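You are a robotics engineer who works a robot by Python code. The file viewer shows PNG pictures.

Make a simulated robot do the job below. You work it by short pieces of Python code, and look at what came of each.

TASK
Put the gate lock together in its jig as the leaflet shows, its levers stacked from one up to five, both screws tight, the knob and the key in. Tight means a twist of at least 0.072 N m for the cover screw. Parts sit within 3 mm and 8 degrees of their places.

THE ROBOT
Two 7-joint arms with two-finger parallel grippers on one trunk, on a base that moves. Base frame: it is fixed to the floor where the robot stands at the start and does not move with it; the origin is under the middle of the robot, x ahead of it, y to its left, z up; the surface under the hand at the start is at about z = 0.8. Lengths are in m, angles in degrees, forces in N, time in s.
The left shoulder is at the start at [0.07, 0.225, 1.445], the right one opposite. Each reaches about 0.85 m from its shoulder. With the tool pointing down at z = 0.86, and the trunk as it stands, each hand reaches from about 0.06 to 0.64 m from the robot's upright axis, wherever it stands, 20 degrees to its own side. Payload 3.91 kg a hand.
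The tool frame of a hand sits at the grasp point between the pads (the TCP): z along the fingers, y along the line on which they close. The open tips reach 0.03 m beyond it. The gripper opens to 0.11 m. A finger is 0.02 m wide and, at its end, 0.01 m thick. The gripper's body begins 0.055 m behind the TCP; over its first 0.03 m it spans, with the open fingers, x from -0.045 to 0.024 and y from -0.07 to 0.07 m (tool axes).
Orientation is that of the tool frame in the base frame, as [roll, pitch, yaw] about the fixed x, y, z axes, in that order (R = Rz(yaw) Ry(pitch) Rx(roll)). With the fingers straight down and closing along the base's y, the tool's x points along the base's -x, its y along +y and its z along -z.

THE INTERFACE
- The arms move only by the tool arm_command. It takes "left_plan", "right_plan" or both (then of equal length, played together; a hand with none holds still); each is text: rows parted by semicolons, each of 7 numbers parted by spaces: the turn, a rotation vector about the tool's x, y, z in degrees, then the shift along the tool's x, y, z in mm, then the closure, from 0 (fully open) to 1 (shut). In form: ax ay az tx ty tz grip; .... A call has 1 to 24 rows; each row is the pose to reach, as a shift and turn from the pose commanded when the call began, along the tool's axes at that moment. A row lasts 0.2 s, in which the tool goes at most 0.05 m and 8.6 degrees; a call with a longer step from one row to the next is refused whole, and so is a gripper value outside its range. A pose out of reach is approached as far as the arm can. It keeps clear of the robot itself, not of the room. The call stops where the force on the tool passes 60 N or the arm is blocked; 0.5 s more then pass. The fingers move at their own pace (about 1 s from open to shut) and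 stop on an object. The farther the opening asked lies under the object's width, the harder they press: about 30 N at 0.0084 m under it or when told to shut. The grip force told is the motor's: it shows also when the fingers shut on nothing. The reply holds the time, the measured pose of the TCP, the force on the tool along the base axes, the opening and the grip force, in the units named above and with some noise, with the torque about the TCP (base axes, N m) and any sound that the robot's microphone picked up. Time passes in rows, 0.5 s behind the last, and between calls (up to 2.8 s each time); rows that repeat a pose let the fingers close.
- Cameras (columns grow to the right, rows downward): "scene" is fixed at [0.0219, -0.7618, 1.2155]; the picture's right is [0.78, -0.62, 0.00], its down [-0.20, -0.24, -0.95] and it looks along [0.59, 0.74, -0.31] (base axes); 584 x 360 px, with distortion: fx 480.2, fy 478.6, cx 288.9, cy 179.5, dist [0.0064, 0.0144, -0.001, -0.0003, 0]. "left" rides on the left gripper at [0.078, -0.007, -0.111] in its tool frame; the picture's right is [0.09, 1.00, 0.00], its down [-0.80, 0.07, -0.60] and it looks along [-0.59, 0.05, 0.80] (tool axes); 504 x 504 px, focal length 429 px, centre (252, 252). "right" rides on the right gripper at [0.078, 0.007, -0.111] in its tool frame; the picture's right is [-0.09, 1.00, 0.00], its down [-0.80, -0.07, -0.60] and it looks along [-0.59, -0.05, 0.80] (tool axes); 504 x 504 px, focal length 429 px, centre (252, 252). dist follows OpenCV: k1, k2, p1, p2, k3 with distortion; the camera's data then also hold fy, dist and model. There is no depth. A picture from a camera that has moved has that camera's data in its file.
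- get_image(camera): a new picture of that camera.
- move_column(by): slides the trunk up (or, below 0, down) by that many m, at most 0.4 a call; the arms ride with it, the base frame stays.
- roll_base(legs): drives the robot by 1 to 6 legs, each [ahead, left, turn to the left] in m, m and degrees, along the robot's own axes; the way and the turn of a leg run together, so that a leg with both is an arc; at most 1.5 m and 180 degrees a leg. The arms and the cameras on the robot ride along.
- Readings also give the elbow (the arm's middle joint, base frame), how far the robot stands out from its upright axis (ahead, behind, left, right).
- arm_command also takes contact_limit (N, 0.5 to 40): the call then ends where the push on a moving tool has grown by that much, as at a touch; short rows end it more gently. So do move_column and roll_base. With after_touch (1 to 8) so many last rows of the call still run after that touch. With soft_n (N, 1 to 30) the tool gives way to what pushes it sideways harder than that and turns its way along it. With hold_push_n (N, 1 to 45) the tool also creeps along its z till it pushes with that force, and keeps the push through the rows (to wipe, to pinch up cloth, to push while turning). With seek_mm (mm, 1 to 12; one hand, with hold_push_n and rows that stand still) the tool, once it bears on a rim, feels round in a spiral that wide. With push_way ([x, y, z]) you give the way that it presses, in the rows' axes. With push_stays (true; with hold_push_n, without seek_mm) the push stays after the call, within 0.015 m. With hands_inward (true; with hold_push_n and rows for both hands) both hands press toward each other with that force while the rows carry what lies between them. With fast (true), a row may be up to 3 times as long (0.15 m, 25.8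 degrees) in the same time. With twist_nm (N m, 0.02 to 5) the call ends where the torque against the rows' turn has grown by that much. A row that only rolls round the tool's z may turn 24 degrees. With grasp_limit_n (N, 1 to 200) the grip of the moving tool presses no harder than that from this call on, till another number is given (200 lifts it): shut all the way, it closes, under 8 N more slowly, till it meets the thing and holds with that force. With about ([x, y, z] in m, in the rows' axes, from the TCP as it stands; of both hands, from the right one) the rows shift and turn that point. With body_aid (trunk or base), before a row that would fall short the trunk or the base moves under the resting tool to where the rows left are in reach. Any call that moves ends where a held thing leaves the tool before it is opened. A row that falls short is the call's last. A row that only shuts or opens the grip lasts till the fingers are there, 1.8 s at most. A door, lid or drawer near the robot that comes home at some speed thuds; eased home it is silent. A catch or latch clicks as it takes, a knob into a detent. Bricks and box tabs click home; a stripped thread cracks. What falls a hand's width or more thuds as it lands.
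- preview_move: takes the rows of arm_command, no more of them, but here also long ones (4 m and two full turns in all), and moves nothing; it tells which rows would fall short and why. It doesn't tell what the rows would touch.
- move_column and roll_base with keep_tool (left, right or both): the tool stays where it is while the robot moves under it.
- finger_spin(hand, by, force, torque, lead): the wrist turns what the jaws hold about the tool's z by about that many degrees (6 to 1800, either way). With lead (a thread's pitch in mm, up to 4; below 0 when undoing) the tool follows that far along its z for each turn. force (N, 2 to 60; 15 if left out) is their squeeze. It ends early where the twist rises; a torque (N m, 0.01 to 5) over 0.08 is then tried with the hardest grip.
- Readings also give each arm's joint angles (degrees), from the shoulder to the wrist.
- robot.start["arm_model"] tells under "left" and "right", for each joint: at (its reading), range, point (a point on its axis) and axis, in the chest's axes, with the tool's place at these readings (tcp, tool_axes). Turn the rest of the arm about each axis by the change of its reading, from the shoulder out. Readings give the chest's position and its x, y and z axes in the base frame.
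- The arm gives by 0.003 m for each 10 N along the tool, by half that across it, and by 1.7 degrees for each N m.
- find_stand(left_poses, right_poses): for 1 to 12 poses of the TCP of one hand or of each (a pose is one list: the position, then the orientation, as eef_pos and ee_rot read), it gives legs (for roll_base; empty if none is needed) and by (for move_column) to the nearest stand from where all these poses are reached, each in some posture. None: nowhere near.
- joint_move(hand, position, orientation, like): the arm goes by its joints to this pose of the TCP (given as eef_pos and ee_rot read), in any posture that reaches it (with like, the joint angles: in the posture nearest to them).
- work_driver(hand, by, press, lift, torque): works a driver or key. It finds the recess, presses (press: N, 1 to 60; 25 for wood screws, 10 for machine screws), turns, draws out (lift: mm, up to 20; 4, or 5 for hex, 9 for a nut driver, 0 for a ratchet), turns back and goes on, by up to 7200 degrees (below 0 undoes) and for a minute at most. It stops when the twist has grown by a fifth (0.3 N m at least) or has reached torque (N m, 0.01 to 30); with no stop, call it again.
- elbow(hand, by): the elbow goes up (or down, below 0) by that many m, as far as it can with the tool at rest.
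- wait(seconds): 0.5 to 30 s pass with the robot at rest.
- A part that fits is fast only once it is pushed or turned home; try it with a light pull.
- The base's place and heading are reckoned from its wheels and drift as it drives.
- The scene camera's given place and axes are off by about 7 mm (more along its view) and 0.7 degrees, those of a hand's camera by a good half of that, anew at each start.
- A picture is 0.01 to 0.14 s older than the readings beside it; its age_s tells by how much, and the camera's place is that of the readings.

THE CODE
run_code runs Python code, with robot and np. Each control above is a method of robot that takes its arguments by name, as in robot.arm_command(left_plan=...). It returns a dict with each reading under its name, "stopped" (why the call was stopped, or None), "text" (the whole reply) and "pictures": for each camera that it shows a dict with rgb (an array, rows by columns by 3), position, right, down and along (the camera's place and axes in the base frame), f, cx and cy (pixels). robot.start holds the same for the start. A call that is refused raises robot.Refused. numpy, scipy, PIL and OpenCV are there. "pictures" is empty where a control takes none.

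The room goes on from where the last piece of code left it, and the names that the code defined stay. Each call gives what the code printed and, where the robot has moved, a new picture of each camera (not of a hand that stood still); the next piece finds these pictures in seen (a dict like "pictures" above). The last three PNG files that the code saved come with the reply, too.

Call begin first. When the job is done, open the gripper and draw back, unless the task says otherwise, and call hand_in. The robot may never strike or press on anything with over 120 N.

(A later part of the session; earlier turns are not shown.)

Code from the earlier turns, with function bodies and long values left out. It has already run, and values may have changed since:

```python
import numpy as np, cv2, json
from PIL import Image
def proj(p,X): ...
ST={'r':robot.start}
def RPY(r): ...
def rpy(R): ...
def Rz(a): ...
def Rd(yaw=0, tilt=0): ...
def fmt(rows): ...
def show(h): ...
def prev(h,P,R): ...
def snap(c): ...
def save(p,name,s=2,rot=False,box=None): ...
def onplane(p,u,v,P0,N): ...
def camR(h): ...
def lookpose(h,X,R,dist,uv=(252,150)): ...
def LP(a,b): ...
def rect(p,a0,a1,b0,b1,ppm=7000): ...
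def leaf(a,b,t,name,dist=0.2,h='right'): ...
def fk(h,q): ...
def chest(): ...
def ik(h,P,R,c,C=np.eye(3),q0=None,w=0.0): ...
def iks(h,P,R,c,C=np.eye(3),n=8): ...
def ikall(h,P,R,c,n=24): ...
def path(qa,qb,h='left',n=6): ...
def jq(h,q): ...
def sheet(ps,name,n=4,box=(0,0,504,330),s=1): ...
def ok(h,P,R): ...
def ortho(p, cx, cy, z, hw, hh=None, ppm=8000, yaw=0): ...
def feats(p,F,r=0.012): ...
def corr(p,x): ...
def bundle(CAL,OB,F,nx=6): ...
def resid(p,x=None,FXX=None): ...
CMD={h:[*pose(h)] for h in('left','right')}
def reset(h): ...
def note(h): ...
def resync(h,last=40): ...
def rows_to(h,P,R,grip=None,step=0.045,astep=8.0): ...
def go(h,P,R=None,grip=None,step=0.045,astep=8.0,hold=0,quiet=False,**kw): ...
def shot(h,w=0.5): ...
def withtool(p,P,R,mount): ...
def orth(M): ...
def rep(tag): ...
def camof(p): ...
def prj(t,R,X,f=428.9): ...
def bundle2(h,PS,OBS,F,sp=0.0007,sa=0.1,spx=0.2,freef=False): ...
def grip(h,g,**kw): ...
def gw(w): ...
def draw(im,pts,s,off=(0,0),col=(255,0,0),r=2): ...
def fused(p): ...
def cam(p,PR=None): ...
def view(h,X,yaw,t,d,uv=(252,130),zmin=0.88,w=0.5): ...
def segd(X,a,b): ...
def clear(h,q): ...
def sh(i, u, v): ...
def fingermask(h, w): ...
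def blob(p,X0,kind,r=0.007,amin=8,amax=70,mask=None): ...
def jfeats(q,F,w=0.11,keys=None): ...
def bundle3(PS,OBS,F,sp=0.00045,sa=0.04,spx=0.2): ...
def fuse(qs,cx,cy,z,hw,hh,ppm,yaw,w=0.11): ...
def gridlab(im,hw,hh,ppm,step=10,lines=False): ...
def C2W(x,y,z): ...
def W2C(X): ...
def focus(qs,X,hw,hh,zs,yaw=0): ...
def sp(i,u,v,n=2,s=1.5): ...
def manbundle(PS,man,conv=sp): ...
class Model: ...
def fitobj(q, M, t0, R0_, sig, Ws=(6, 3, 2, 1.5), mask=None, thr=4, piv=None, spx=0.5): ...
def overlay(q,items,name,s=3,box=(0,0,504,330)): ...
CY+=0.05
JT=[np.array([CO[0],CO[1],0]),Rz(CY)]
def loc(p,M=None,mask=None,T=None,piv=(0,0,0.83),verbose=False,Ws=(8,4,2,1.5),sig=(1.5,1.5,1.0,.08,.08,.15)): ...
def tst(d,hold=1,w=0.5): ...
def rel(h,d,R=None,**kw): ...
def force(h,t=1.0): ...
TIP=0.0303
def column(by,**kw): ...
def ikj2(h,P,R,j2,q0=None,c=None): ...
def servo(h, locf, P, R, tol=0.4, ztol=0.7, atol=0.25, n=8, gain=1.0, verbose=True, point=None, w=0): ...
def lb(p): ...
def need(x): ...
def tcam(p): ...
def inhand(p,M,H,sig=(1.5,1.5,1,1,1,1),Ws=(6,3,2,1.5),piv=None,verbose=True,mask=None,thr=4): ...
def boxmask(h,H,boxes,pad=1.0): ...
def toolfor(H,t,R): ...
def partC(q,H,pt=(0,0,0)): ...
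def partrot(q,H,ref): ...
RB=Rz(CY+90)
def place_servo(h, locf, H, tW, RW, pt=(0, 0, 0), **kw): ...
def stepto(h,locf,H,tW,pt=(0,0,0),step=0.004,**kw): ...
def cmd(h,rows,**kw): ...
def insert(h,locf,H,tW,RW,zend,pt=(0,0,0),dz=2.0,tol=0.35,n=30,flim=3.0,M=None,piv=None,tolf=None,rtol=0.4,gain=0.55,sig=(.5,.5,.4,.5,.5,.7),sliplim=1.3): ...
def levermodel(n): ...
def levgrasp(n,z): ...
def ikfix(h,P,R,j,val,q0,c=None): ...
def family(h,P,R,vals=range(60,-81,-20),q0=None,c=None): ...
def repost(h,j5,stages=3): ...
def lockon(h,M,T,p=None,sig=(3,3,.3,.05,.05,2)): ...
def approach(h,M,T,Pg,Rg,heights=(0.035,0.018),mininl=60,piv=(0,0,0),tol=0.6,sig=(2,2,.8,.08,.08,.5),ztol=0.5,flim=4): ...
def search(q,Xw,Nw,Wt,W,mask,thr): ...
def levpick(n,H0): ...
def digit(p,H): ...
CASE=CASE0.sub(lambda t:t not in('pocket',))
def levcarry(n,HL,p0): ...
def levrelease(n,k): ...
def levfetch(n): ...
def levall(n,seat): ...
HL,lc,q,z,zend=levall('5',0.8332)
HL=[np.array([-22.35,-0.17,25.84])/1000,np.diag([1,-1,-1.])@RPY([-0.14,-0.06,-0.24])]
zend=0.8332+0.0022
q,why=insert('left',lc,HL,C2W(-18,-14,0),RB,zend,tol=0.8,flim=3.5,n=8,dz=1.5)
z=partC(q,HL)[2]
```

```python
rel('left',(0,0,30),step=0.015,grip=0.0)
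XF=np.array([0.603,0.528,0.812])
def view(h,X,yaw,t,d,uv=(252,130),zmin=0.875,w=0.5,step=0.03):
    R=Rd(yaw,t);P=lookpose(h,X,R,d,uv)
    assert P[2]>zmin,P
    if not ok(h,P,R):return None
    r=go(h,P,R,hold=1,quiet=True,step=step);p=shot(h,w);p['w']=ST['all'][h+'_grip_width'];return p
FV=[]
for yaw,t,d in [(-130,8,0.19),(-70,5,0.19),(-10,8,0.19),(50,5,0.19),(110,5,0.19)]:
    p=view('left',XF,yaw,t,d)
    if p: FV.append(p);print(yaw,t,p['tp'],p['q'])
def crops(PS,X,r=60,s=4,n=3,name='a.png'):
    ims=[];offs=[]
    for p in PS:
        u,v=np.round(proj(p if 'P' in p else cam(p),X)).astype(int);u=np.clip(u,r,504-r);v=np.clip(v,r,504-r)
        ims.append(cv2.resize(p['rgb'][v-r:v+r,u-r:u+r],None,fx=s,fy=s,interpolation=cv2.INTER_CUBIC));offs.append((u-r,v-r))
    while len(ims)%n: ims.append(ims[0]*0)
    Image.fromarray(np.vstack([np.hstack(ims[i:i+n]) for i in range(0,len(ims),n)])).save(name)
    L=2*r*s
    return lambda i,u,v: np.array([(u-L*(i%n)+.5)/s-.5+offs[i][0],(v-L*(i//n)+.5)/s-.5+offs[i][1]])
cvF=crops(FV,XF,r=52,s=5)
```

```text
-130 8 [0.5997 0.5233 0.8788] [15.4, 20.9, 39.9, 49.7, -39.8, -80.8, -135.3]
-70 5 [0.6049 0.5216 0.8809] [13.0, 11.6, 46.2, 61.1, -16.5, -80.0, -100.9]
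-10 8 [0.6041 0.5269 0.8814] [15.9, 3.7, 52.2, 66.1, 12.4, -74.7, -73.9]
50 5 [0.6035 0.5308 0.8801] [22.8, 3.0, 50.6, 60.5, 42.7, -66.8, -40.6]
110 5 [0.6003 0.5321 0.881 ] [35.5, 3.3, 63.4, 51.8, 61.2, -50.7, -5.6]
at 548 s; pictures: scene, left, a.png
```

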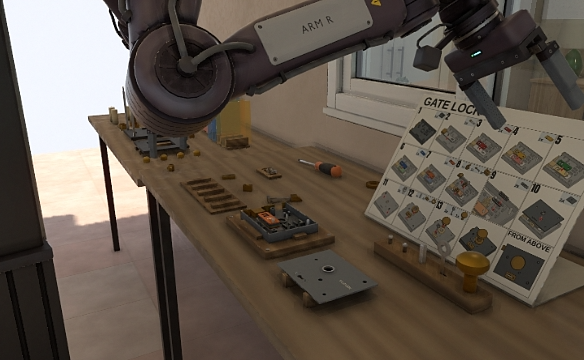

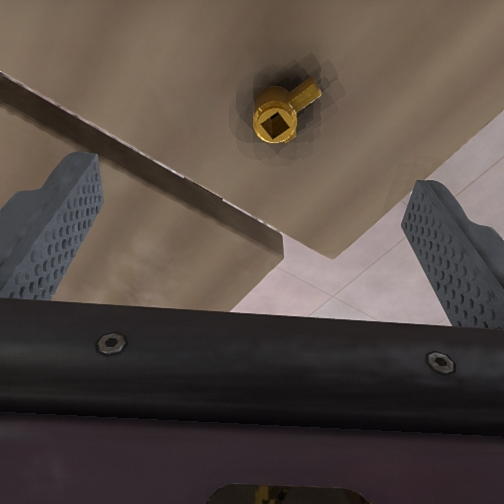

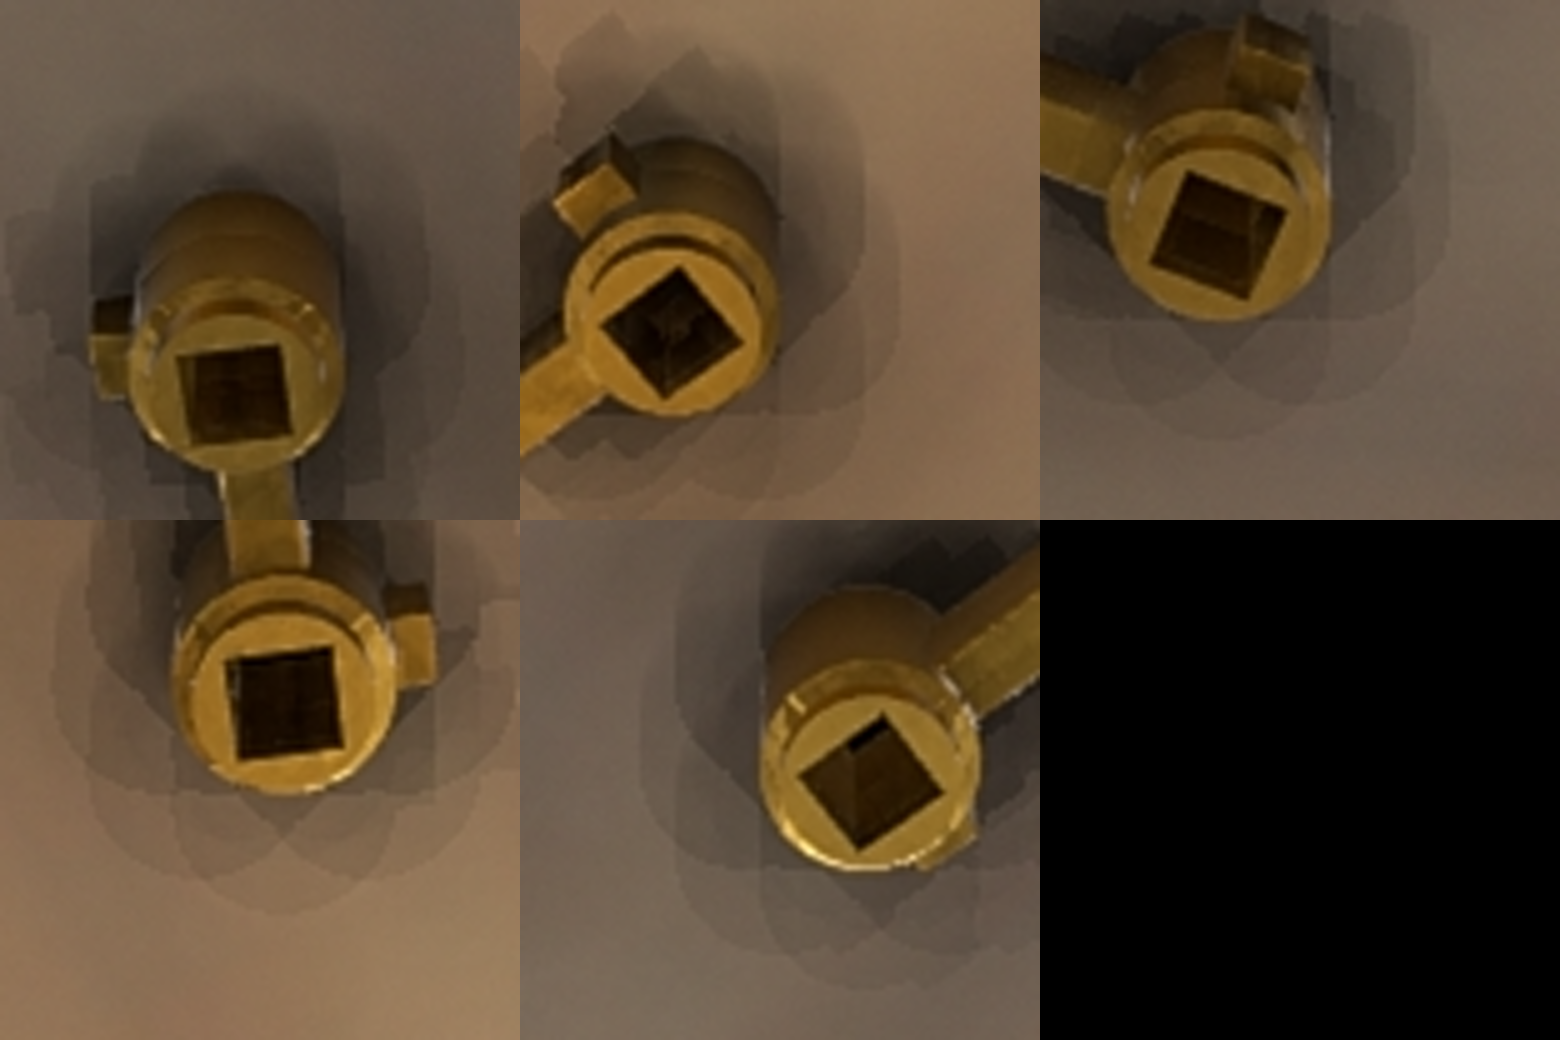

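```python
man={'AL':[(192,445),(601,326),(1187,171),(332,646),(944,793)],'AN':[(293,436),(667,399),(1149,263),(224,658),(884,712)],'BL':[(177,353),(680,266),(1288,209),(343,747),(861,852)],'BN':[(281,344),(743,342),(1247,300),(238,759),(799,775)]}
FF,FC=manbundle(FV,man,cvF);print(FF)
cF=np.mean(list(FF.values()),0);d=FF['AL']+FF['AN']-FF['BL']-FF['BN'];fyaw=np.degrees(np.arctan2(d[1],d[0]));print(cF,fyaw)
zs=np.arange(0.798,0.822,0.0005)
for n_,(x,y,hw,hh) in dict(arm=(17,0,.005,.007),lug=(0,-11,.0035,.005),top=(0,0,.006,.006)).items():
    print(n_,focus(FC,cF+Rz(fyaw)@[x/1000,y/1000,0],hw,hh,zs,fyaw))
def stack(qs,c,yaw,zl,hw,hh,ppm=10000,n=3,name='a.png',step=5):
    ims=[]
    for z in zl:
        im=gridlab(fuse(qs,c[0],c[1],z,hw,hh,ppm,yaw),hw,hh,ppm,step);cv2.putText(im,'%.4f'%z,(im.shape[1]-90,im.shape[0]-10),0,0.6,(255,255,255),1);ims.append(im)
    while len(ims)%n: ims.append(ims[0]*0)
    Image.fromarray(np.vstack([np.hstack(ims[i:i+n]) for i in range(0,len(ims),n)])).save(name)
stack(FC,cF,fyaw,[cF[2],cF[2]-0.003,cF[2]-0.005,cF[2]-0.007,cF[2]-0.009,0.7998],0.022,0.028,12000)
```

```text
px 0.1560627170985871 pose corr [0.4422 0.4038 0.1298] [0.0029 0.0031 0.0012]
{'AL': array([0.5911, 0.5199, 0.8184]), 'AN': array([0.5986, 0.5159, 0.8183]), 'BL': array([0.5949, 0.5273, 0.8182]), 'BN': array([0.6024, 0.5234, 0.8183])}
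[0.5968 0.5216 0.8183] -116.95330282167751
arm (np.float64(0.8129999999999984), array([0.35, 0.39, 0.45, 0.44, 0.42, 0.4 , 0.38, 0.36, 0.35, 0.36, 0.37, 0.34, 0.31, 0.3 , 0.3 , 0.3 , 0.29, 0.29, 0.29, 0.3 , 0.34, 0.39, 0.42, 0.43, 0.4 ,
       0.37, 0.39, 0.48, 0.63, 0.86, 1.  , 0.79, 0.54, 0.43, 0.4 , 0.39, 0.37, 0.34, 0.32, 0.32, 0.32, 0.32, 0.35, 0.3 , 0.29, 0.31, 0.33, 0.35]))
lug (np.float64(0.8154999999999981), array([0.43, 0.42, 0.4 , 0.43, 0.48, 0.5 , 0.53, 0.58, 0.58, 0.54, 0.52, 0.54, 0.55, 0.5 , 0.48, 0.52, 0.48, 0.43, 0.44, 0.48, 0.48, 0.49, 0.54, 0.57, 0.59,
       0.64, 0.75, 0.75, 0.58, 0.49, 0.47, 0.46, 0.49, 0.65, 0.95, 1.  , 0.74, 0.59, 0.52, 0.43, 0.39, 0.34, 0.3 , 0.37, 0.47, 0.51, 0.47, 0.4 ]))
top (np.float64(0.8184999999999978), array([0.17, 0.17, 0.16, 0.16, 0.18, 0.19, 0.19, 0.19, 0.2 , 0.2 , 0.21, 0.22, 0.23, 0.22, 0.21, 0.21, 0.22, 0.22, 0.21, 0.21, 0.21, 0.23, 0.24, 0.23, 0.24,
       0.24, 0.23, 0.23, 0.23, 0.24, 0.25, 0.26, 0.26, 0.27, 0.29, 0.31, 0.34, 0.39, 0.46, 0.59, 0.88, 1.  , 0.72, 0.45, 0.35, 0.32, 0.3 , 0.3 ]))
at 548 s; pictures: a.png
```

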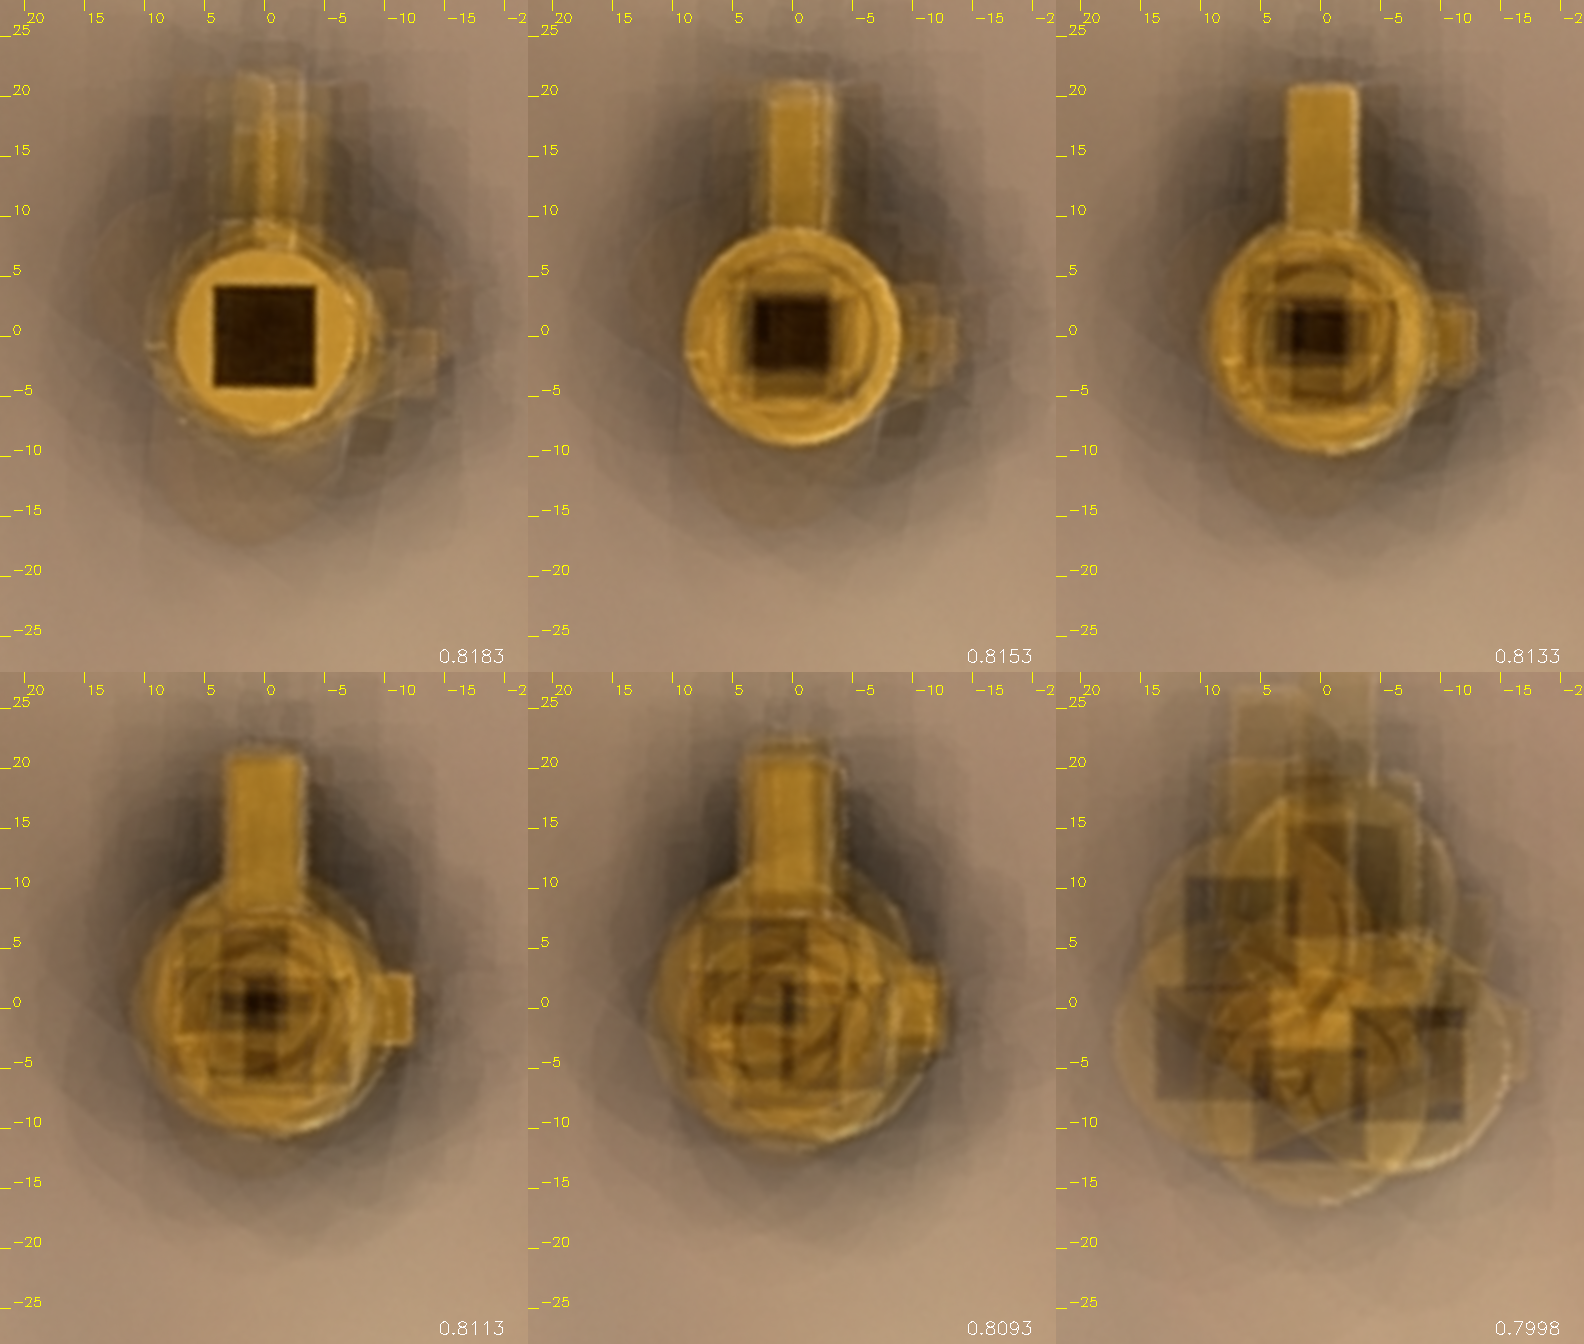

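```python
FOL=Model()
FOL.rect(-4.25,4.25,-4.25,4.25,18.6,-1,np.array([.6,.4,0]),'hole',0.4,0.6)
FOL.circ((0,0,18.6),7.2,1,np.array([.6,.4,0]),'collar',24,a0=110,a1=250)
FOL.rect(9.5,21,-3,3,13.3,1,np.array([.8,.4,-.8]),'arm',0.6,sides='123')
FOL.done()
TF=[np.r_[cF[:2],0.7997],Rz(fyaw)]
out=[]
for qq in FC:
    t,R_,s_=fitobj(qq,FOL,*TF,[1,1,.1,.05,.05,2],mask=fingermask('left',0.11));print(s_['n'],s_['inl'],s_['rms'],np.round(s_['v'],2));out.append(s_['v'])
v=np.median(out,0);TF=[TF[0]+TF[1]@v[:3]/1000,TF[1]@Rz(v[5])];fyaw=rpy(TF[1])[2]
Rg=Rd(fyaw);Pg=TF[0]+[0,0,0.0124+TIP];print(Pg,fyaw)
rel('left',(0,0,15),step=0.015)
go('left',Pg+[0,0,0.055],Rd(0),quiet=True,step=0.02)
need(ok('left',Pg+[0,0,0.055],Rg));go('left',Pg+[0,0,0.055],Rg,grip=gw(0.036),hold=3,step=0.02)
need(ok('left',Pg,Rg))
T,s_=lockon('left',FOL,TF);need(s_['inl']>60)
q,H0=approach('left',FOL,TF,Pg,Rg,piv=(0,0,0.018),tol=0.8,ztol=0.5,mininl=50,sig=(2,2,.4,.08,.08,.3));print(H0[0],ST['all']['left_joint angles'])
overlay(q,[(TF[0]+FOL.X@TF[1].T,(0,255,0))],'a.png',s=5,box=(130,80,400,300))
```

```text
140 128 0.19 [ 0.02 -0.12  0.   -0.   -0.   -0.41]
142 142 0.16 [ 0.08 -0.08 -0.   -0.    0.   -0.49]
133 128 0.09 [ 0.01  0.03  0.01  0.    0.   -0.65]
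138 124 0.24 [-0.07  0.04 -0.   -0.   -0.   -0.72]
137 121 0.14 [-0.14  0.05 -0.    0.    0.   -0.39]
[0.5968 0.5216 0.8424] -117.44158510383997
left pos [0.5957, 0.5212, 0.8992] rot [-179.8, 0.0, 62.5] F [0.3, -0.5, -0.5] T [0.0, -0.01, -0.01] w 0.0357 gf 0.1 t 556.6
lockon 138 133 0.18 [-0.36 -0.89  0.01  0.   -0.    0.19]
  approach [ -0.8   -0.56 -15.77]
  servo [ 0.43  0.64 -3.66] [ 0.37 -0.01 -0.03] 134 0.25
  servo [ 0.32  0.12 -0.86] [-0.37 -0.24 -0.01] 133 0.21
  servo [-0.18 -0.13 -0.03] [ 0.02  0.23 -0.03] 134 0.24
[-0.0003 -0.0003  0.0427] [9.8, 15.8, 37.3, 54.3, -19.9, -70.5, -138.3]
at 562 s; pictures: scene, left, a.png
```

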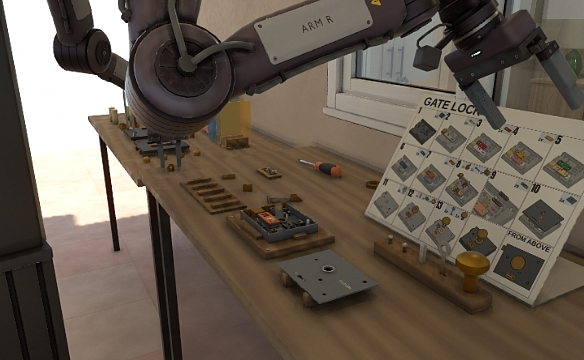

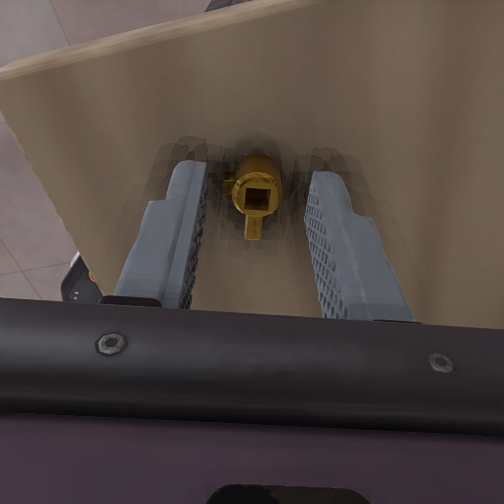

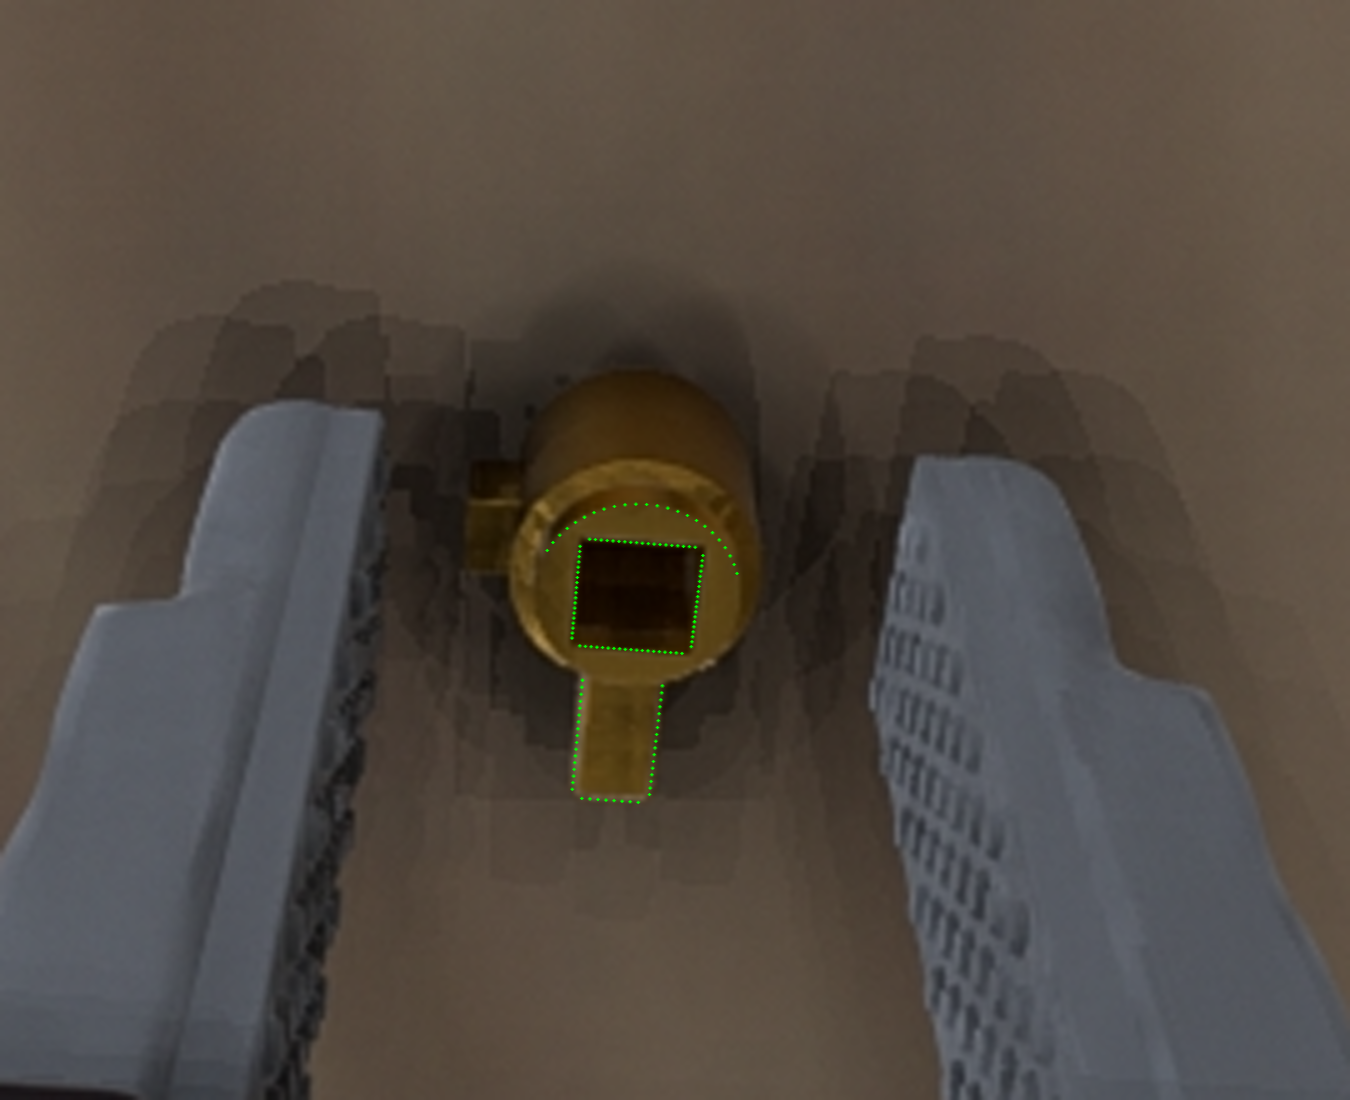

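```python
grip('left',gw(0.026));grip('left',1.0);show('left');need(0.015<ST['all']['left_grip_width']<0.0185)
p=shot('left');H1=inhand(p,FOL,[H0[0]*[1,0,1],H0[1]],sig=(1,1,.3,.5,.5,2),piv=(0,0,0.014))
rel('left',(0,0,15),step=0.005,hold=2);show('left')
p=shot('left');HF=inhand(p,FOL,H1,sig=(.3,.3,.2,.5,.7,1),piv=(0,0,0.014),Ws=(3,2,1.5))
circ=lambda r,z,n=60,c=(0,0):np.array([[c[0]+r*np.cos(a),c[1]+r*np.sin(a),z] for a in np.linspace(0,2*np.pi,n,endpoint=False)])/1000
overlay(tcam(p),[(HF[0]+FOL.X@HF[1].T,(0,255,0)),(HF[0]+circ(9,0)@HF[1].T,(255,0,0))],'a.png',s=7,box=(170,120,350,270))
```

```text
left pos [0.5952, 0.5208, 0.8435] rot [179.8, -0.1, 62.5] F [0.3, 0.5, 0.1] T [0.06, -0.02, 0.0] w 0.0164 gf 29.7 t 563.1
inhand 131 123 0.26 t [ 0.48 -0.08 42.73] rot [  -0.18    0.01 -179.93] dv [-0.72 -0.09 -0.    0.04  0.1   0.1 ] sd [0.17 0.07 0.28 0.47 0.36 0.33]
left pos [0.5953, 0.5214, 0.8553] rot [179.8, 0.0, 62.5] F [0.0, 0.8, -0.1] T [0.04, 0.01, 0.01] w 0.0164 gf 30.1 t 564.9
inhand 128 114 0.26 t [ 0.5  -0.11 42.72] rot [ -0.24   0.07 179.89] dv [-0.01 -0.02  0.01 -0.06  0.06 -0.18] sd [0.12 0.06 0.18 0.47 0.41 0.34]
at 565 s; pictures: scene, left, a.png
```

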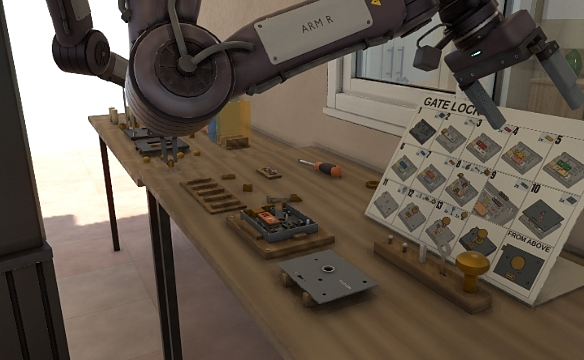

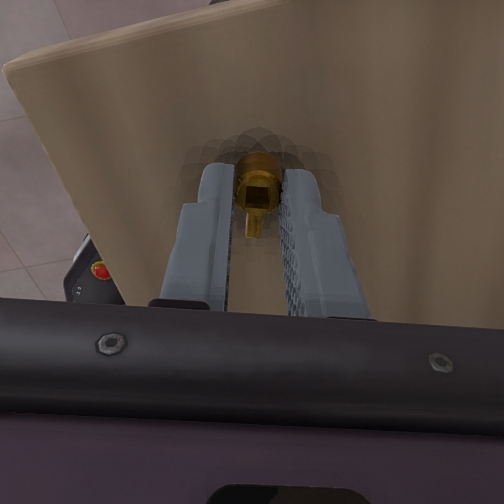

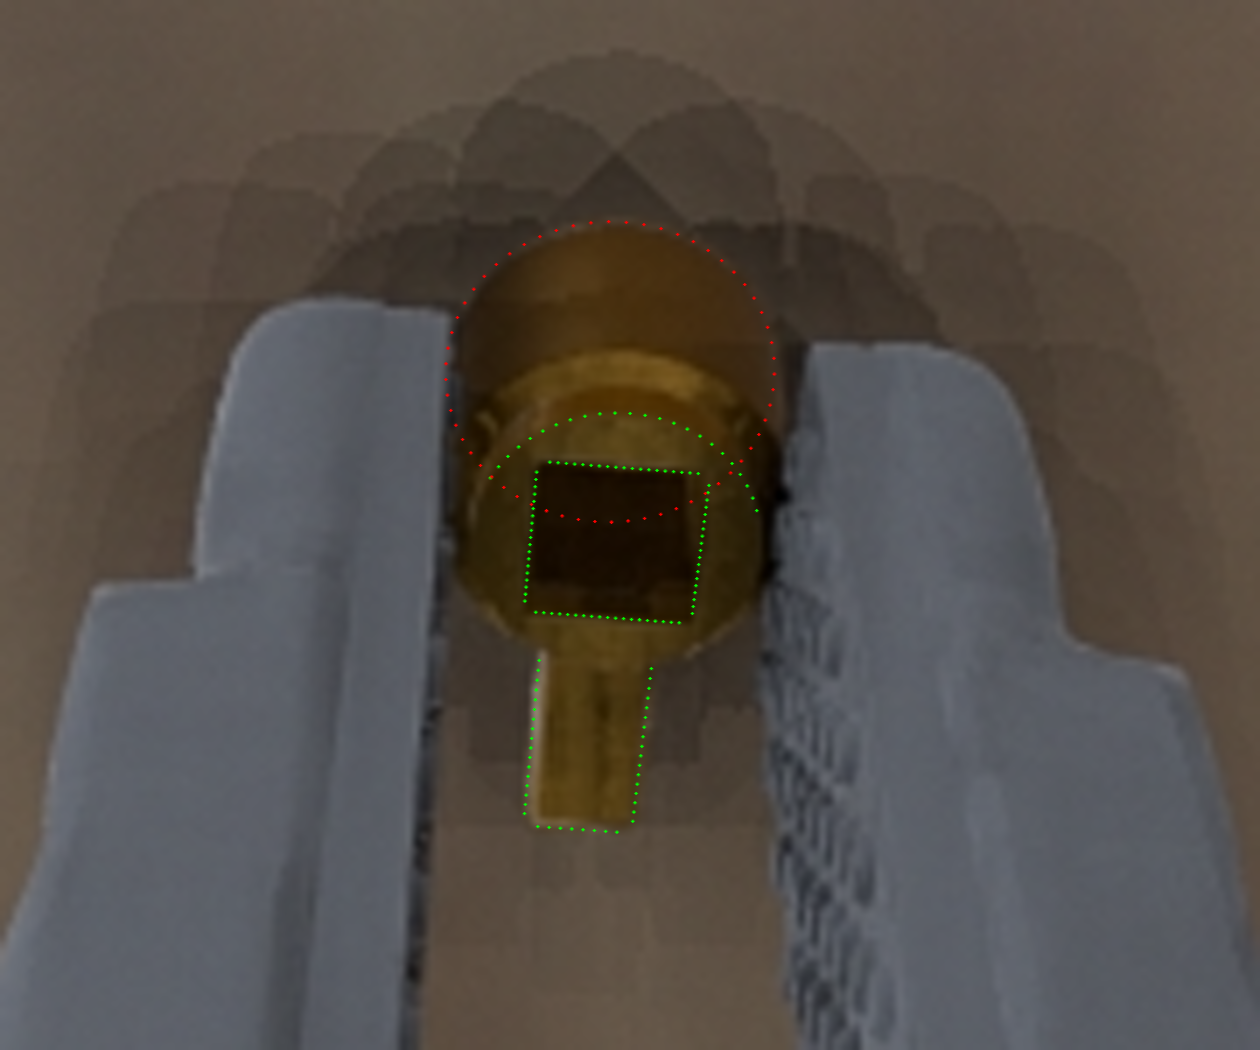

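```python
def carry(h,H,tW,RW,zlift=0.93,step=0.03):
    if CMD[h][0][2]<zlift: rel(h,(0,0,(zlift-CMD[h][0][2])*1000),step=0.015,hold=0)
    P,R=toolfor(H,tW,RW);Pu=P.copy();Pu[2]=max(P[2],zlift-0.02)
    need(ok(h,Pu,R));r=go(h,Pu,R,step=step,hold=1,quiet=True);need(not r['stopped'] and not r['short'])
    if Pu[2]>P[2]+1e-4: r=go(h,P,R,step=0.012,hold=2,quiet=True);need(not r['stopped'] and not r['short'])
    print(ST['all'][h+'_joint angles'])
RF=Rz(CY)
carry('left',HF,C2W(10,6,0.852),RF,zlift=0.92)
mF=boxmask('left',HF,[(-9,9,-9,9,0,18.6),(0,21,-3,3,5,13.3)],0.3)
lc=lambda p:loc(p,mask=mF)
p=shot('left');HF2=inhand(p,FOL,HF,sig=(.3,.3,.2,.5,.7,1),piv=(0,0,0.014),Ws=(3,2,1.5))
stepto('left',lc,HF,C2W(10,6,0.840),step=0.006)
stepto('left',lc,HF,C2W(10,6,0.830),contact_limit=3)
q,okk=place_servo('left',lc,HF,C2W(10,6,0.8255),RF,tol=0.45,ztol=1.0,atol=0.4,n=8,gain=0.65)
overlay(q,[(JT[0]+CASE.X@JT[1].T,(255,0,0)),(q['P']+(HF[0]+circ(9,0)@HF[1].T)@q['R'].T,(0,255,0))],'a.png')
```

```text
[3.1, -7.5, -40.3, 76.1, 30.2, -82.3, 0.5]
inhand 122 97 0.48 t [ 0.56 -0.13 42.71] rot [ -0.28   0.49 180.  ] dv [ 0.04 -0.01  0.   -0.04  0.43  0.11] sd [0.12 0.07 0.19 0.47 0.46 0.35]
  servo [-0.37 -1.3  -5.3 ] [0.11 0.03 0.07] 342 0.3
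  servo [-0.57  0.68 -1.53] [0.1  0.06 0.07] 352 0.28
  servo [ 0.36 -0.04  0.73] [0.08 0.   0.08] 346 0.26
at 577 s; pictures: scene, left, a.png
```

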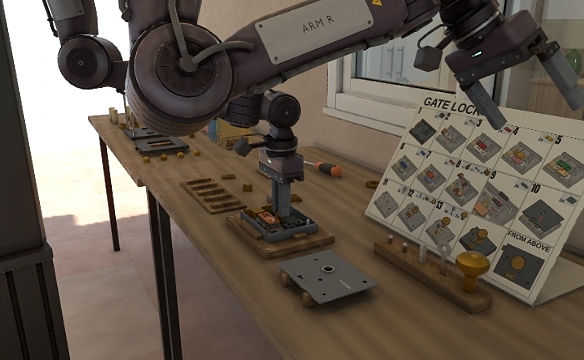

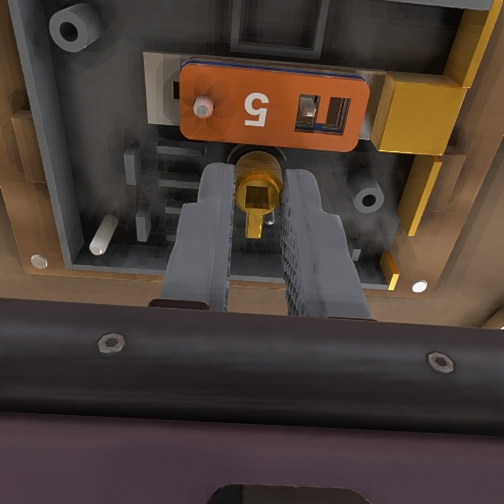

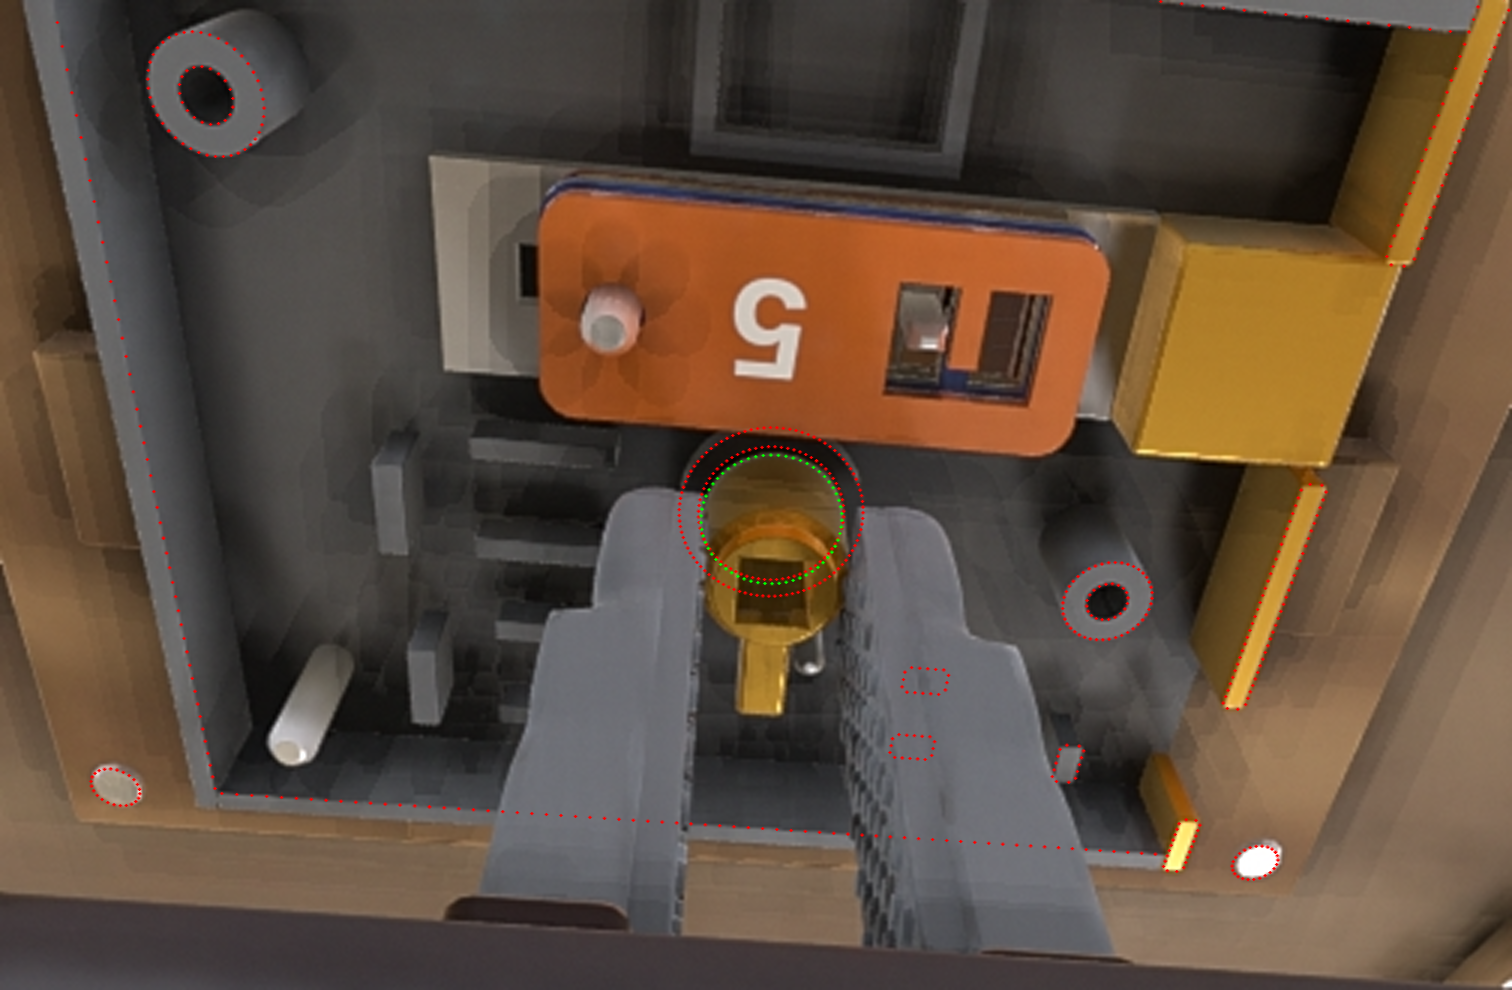

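```python
q,why=insert('left',lc,HF,C2W(10,6,0),RF,0.8175,dz=1.3,tolf=lambda z:0.4 if z>0.8218 else 0.8,flim=2.5,n=24,M=FOL,piv=(0,0,0.014),sig=(.4,.4,.4,.7,1.5,1));print(why,partC(q,HF))
overlay(q,[(q['P']+(HF[0]+FOL.X@HF[1].T)@q['R'].T,(0,255,0))],'a.png',s=6,box=(150,100,370,280))
```

```text
z 0.8248 e [0.36 0.02] rv [0.08 0.   0.08] F [-0.2  0.3 -0.6] slip [ 0.1 -0.  -0. ]
  z 0.8239 e [-0.89 -0.18] rv [0.16 0.02 0.1 ] F [-0.1  0.  -0.4] slip [ 0.1 -0.  -0. ]
  z 0.8239 e [ 0.02 -0.53] rv [0.12 0.02 0.08] F [-0.4  0.3 -0.4] slip [ 0.1 -0.  -0. ]
  z 0.8238 e [0.33 0.17] rv [0.09 0.02 0.07] F [ 0.2 -0.3 -0.3] slip [ 0.1 -0.  -0. ]
  z 0.8229 e [0.11 0.23] rv [0.1  0.03 0.07] F [-0.  -0.  -0.4] slip [ 0.1 -0.  -0. ]
  z 0.8218 e [0.07 0.21] rv [0.11 0.01 0.07] F [-0.1 -0.  -0. ] slip [ 0.2 -0.  -0. ]
  z 0.8199 e [-0.08  0.34] rv [0.1  0.04 0.06] F [ 0.  -0.  -0.4] slip [ 0.1 -0.  -0. ]
  z 0.8190 e [-0.15  0.35] rv [0.09 0.05 0.06] F [ 0.3  0.  -0. ] slip [ 0.1 -0.  -0. ]
  >> stopped in row 3 (left hand): the force on the tool changed by as much as was asked; the commanded pose now lies on the row's line, as far along as the tool got
  touch at z 0.8190 [0.39 0.08] [ 0.5 -0.2  0.9]
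touch [9.6109 5.9173 0.819 ]
at 587 s; pictures: scene, left, a.png
```

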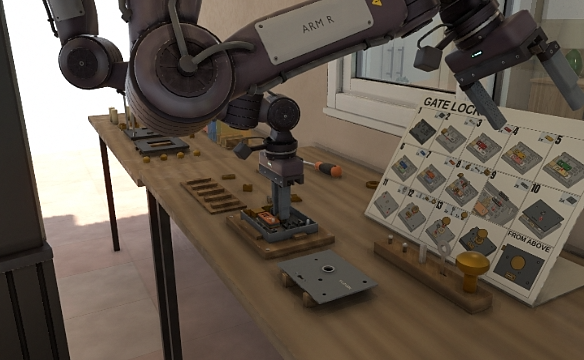

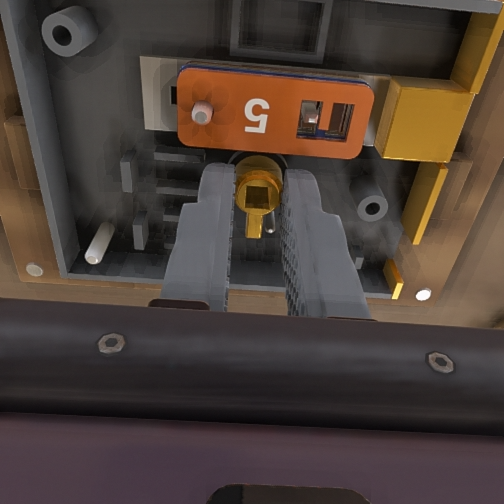

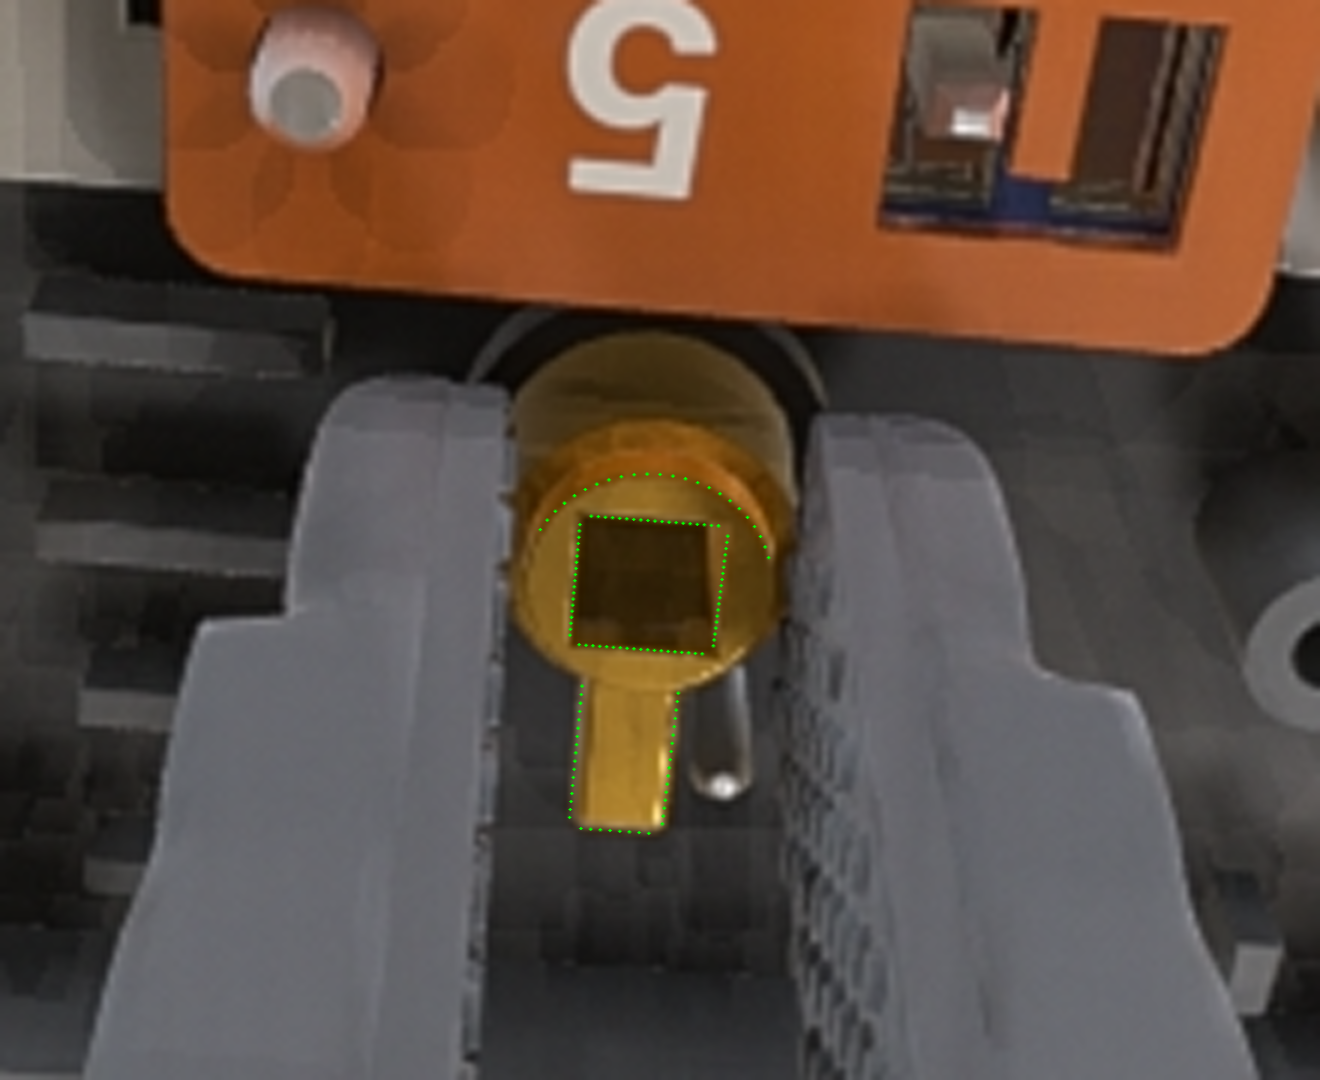

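```python
grip('left',gw(0.024));rel('left',(0,0,20),step=0.004,hold=0,contact_limit=4);rel('left',(0,0,8),grip=gw(0.06),step=0.01,hold=3)
CASE=CASE.sub(lambda t:t!='ringi')
p=shot('left');q=loc(p,verbose=True)
t,R_,s_=fitobj(q,FOL,C2W(10,6,0.8189),RF,[1,1,.2,.3,.3,3],mask=fingermask('left',0.06));print(s_['n'],s_['inl'],s_['rms'],np.round(s_['v'],2),W2C(t))
overlay(q,[(t+FOL.X@R_.T,(0,255,0))],'b.png')
rel('left',(0,0,25),step=0.015,grip=0.0)
XLa=np.array([0.695,0.112,0.806])
AV=[]
for yaw,t,d in [(-10,5,0.205),(-70,5,0.2),(-130,0,0.205),(-175,0,0.205),(60,5,0.205)]:
    if yaw==60: go('left',CMD['left'][0],Rd(-60,3),quiet=True)
    p=view('left',XLa,yaw,t,d)
    if p: AV.append(p);print(yaw,t,p['tp'],p['q'])
cvA=crops(AV,XLa,r=100,s=2.6)
```

```text
loc 325 287 0.28 [ 0.01 -0.34  0.27  0.02  0.01 -0.07] [0.05 0.04 0.07 0.07 0.06 0.04]
139 133 0.34 [-0.42  0.22 -0.01 -0.02  0.06  0.  ] [9.5846 6.2192 0.8189]
-10 5 [0.6945 0.1141 0.8876] [9.3, -3.6, -14.3, 71.3, 6.0, -76.1, -1.1]
-70 5 [0.6974 0.111  0.8808] [13.9, -0.2, -10.9, 65.8, -26.8, -74.9, -33.1]
-130 0 [0.6901 0.107  0.8867] [22.3, 6.1, -22.7, 59.8, -51.2, -72.1, -61.2]
-175 0 [0.687  0.1094 0.8867] [28.8, 10.9, -34.5, 56.7, -62.0, -62.4, -88.2]
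60 5 [0.6933 0.1113 0.8852] [13.4, -8.0, -18.7, 64.4, 35.7, -76.3, 45.0]
at 610 s; pictures: scene, left, b.png, a.png
```

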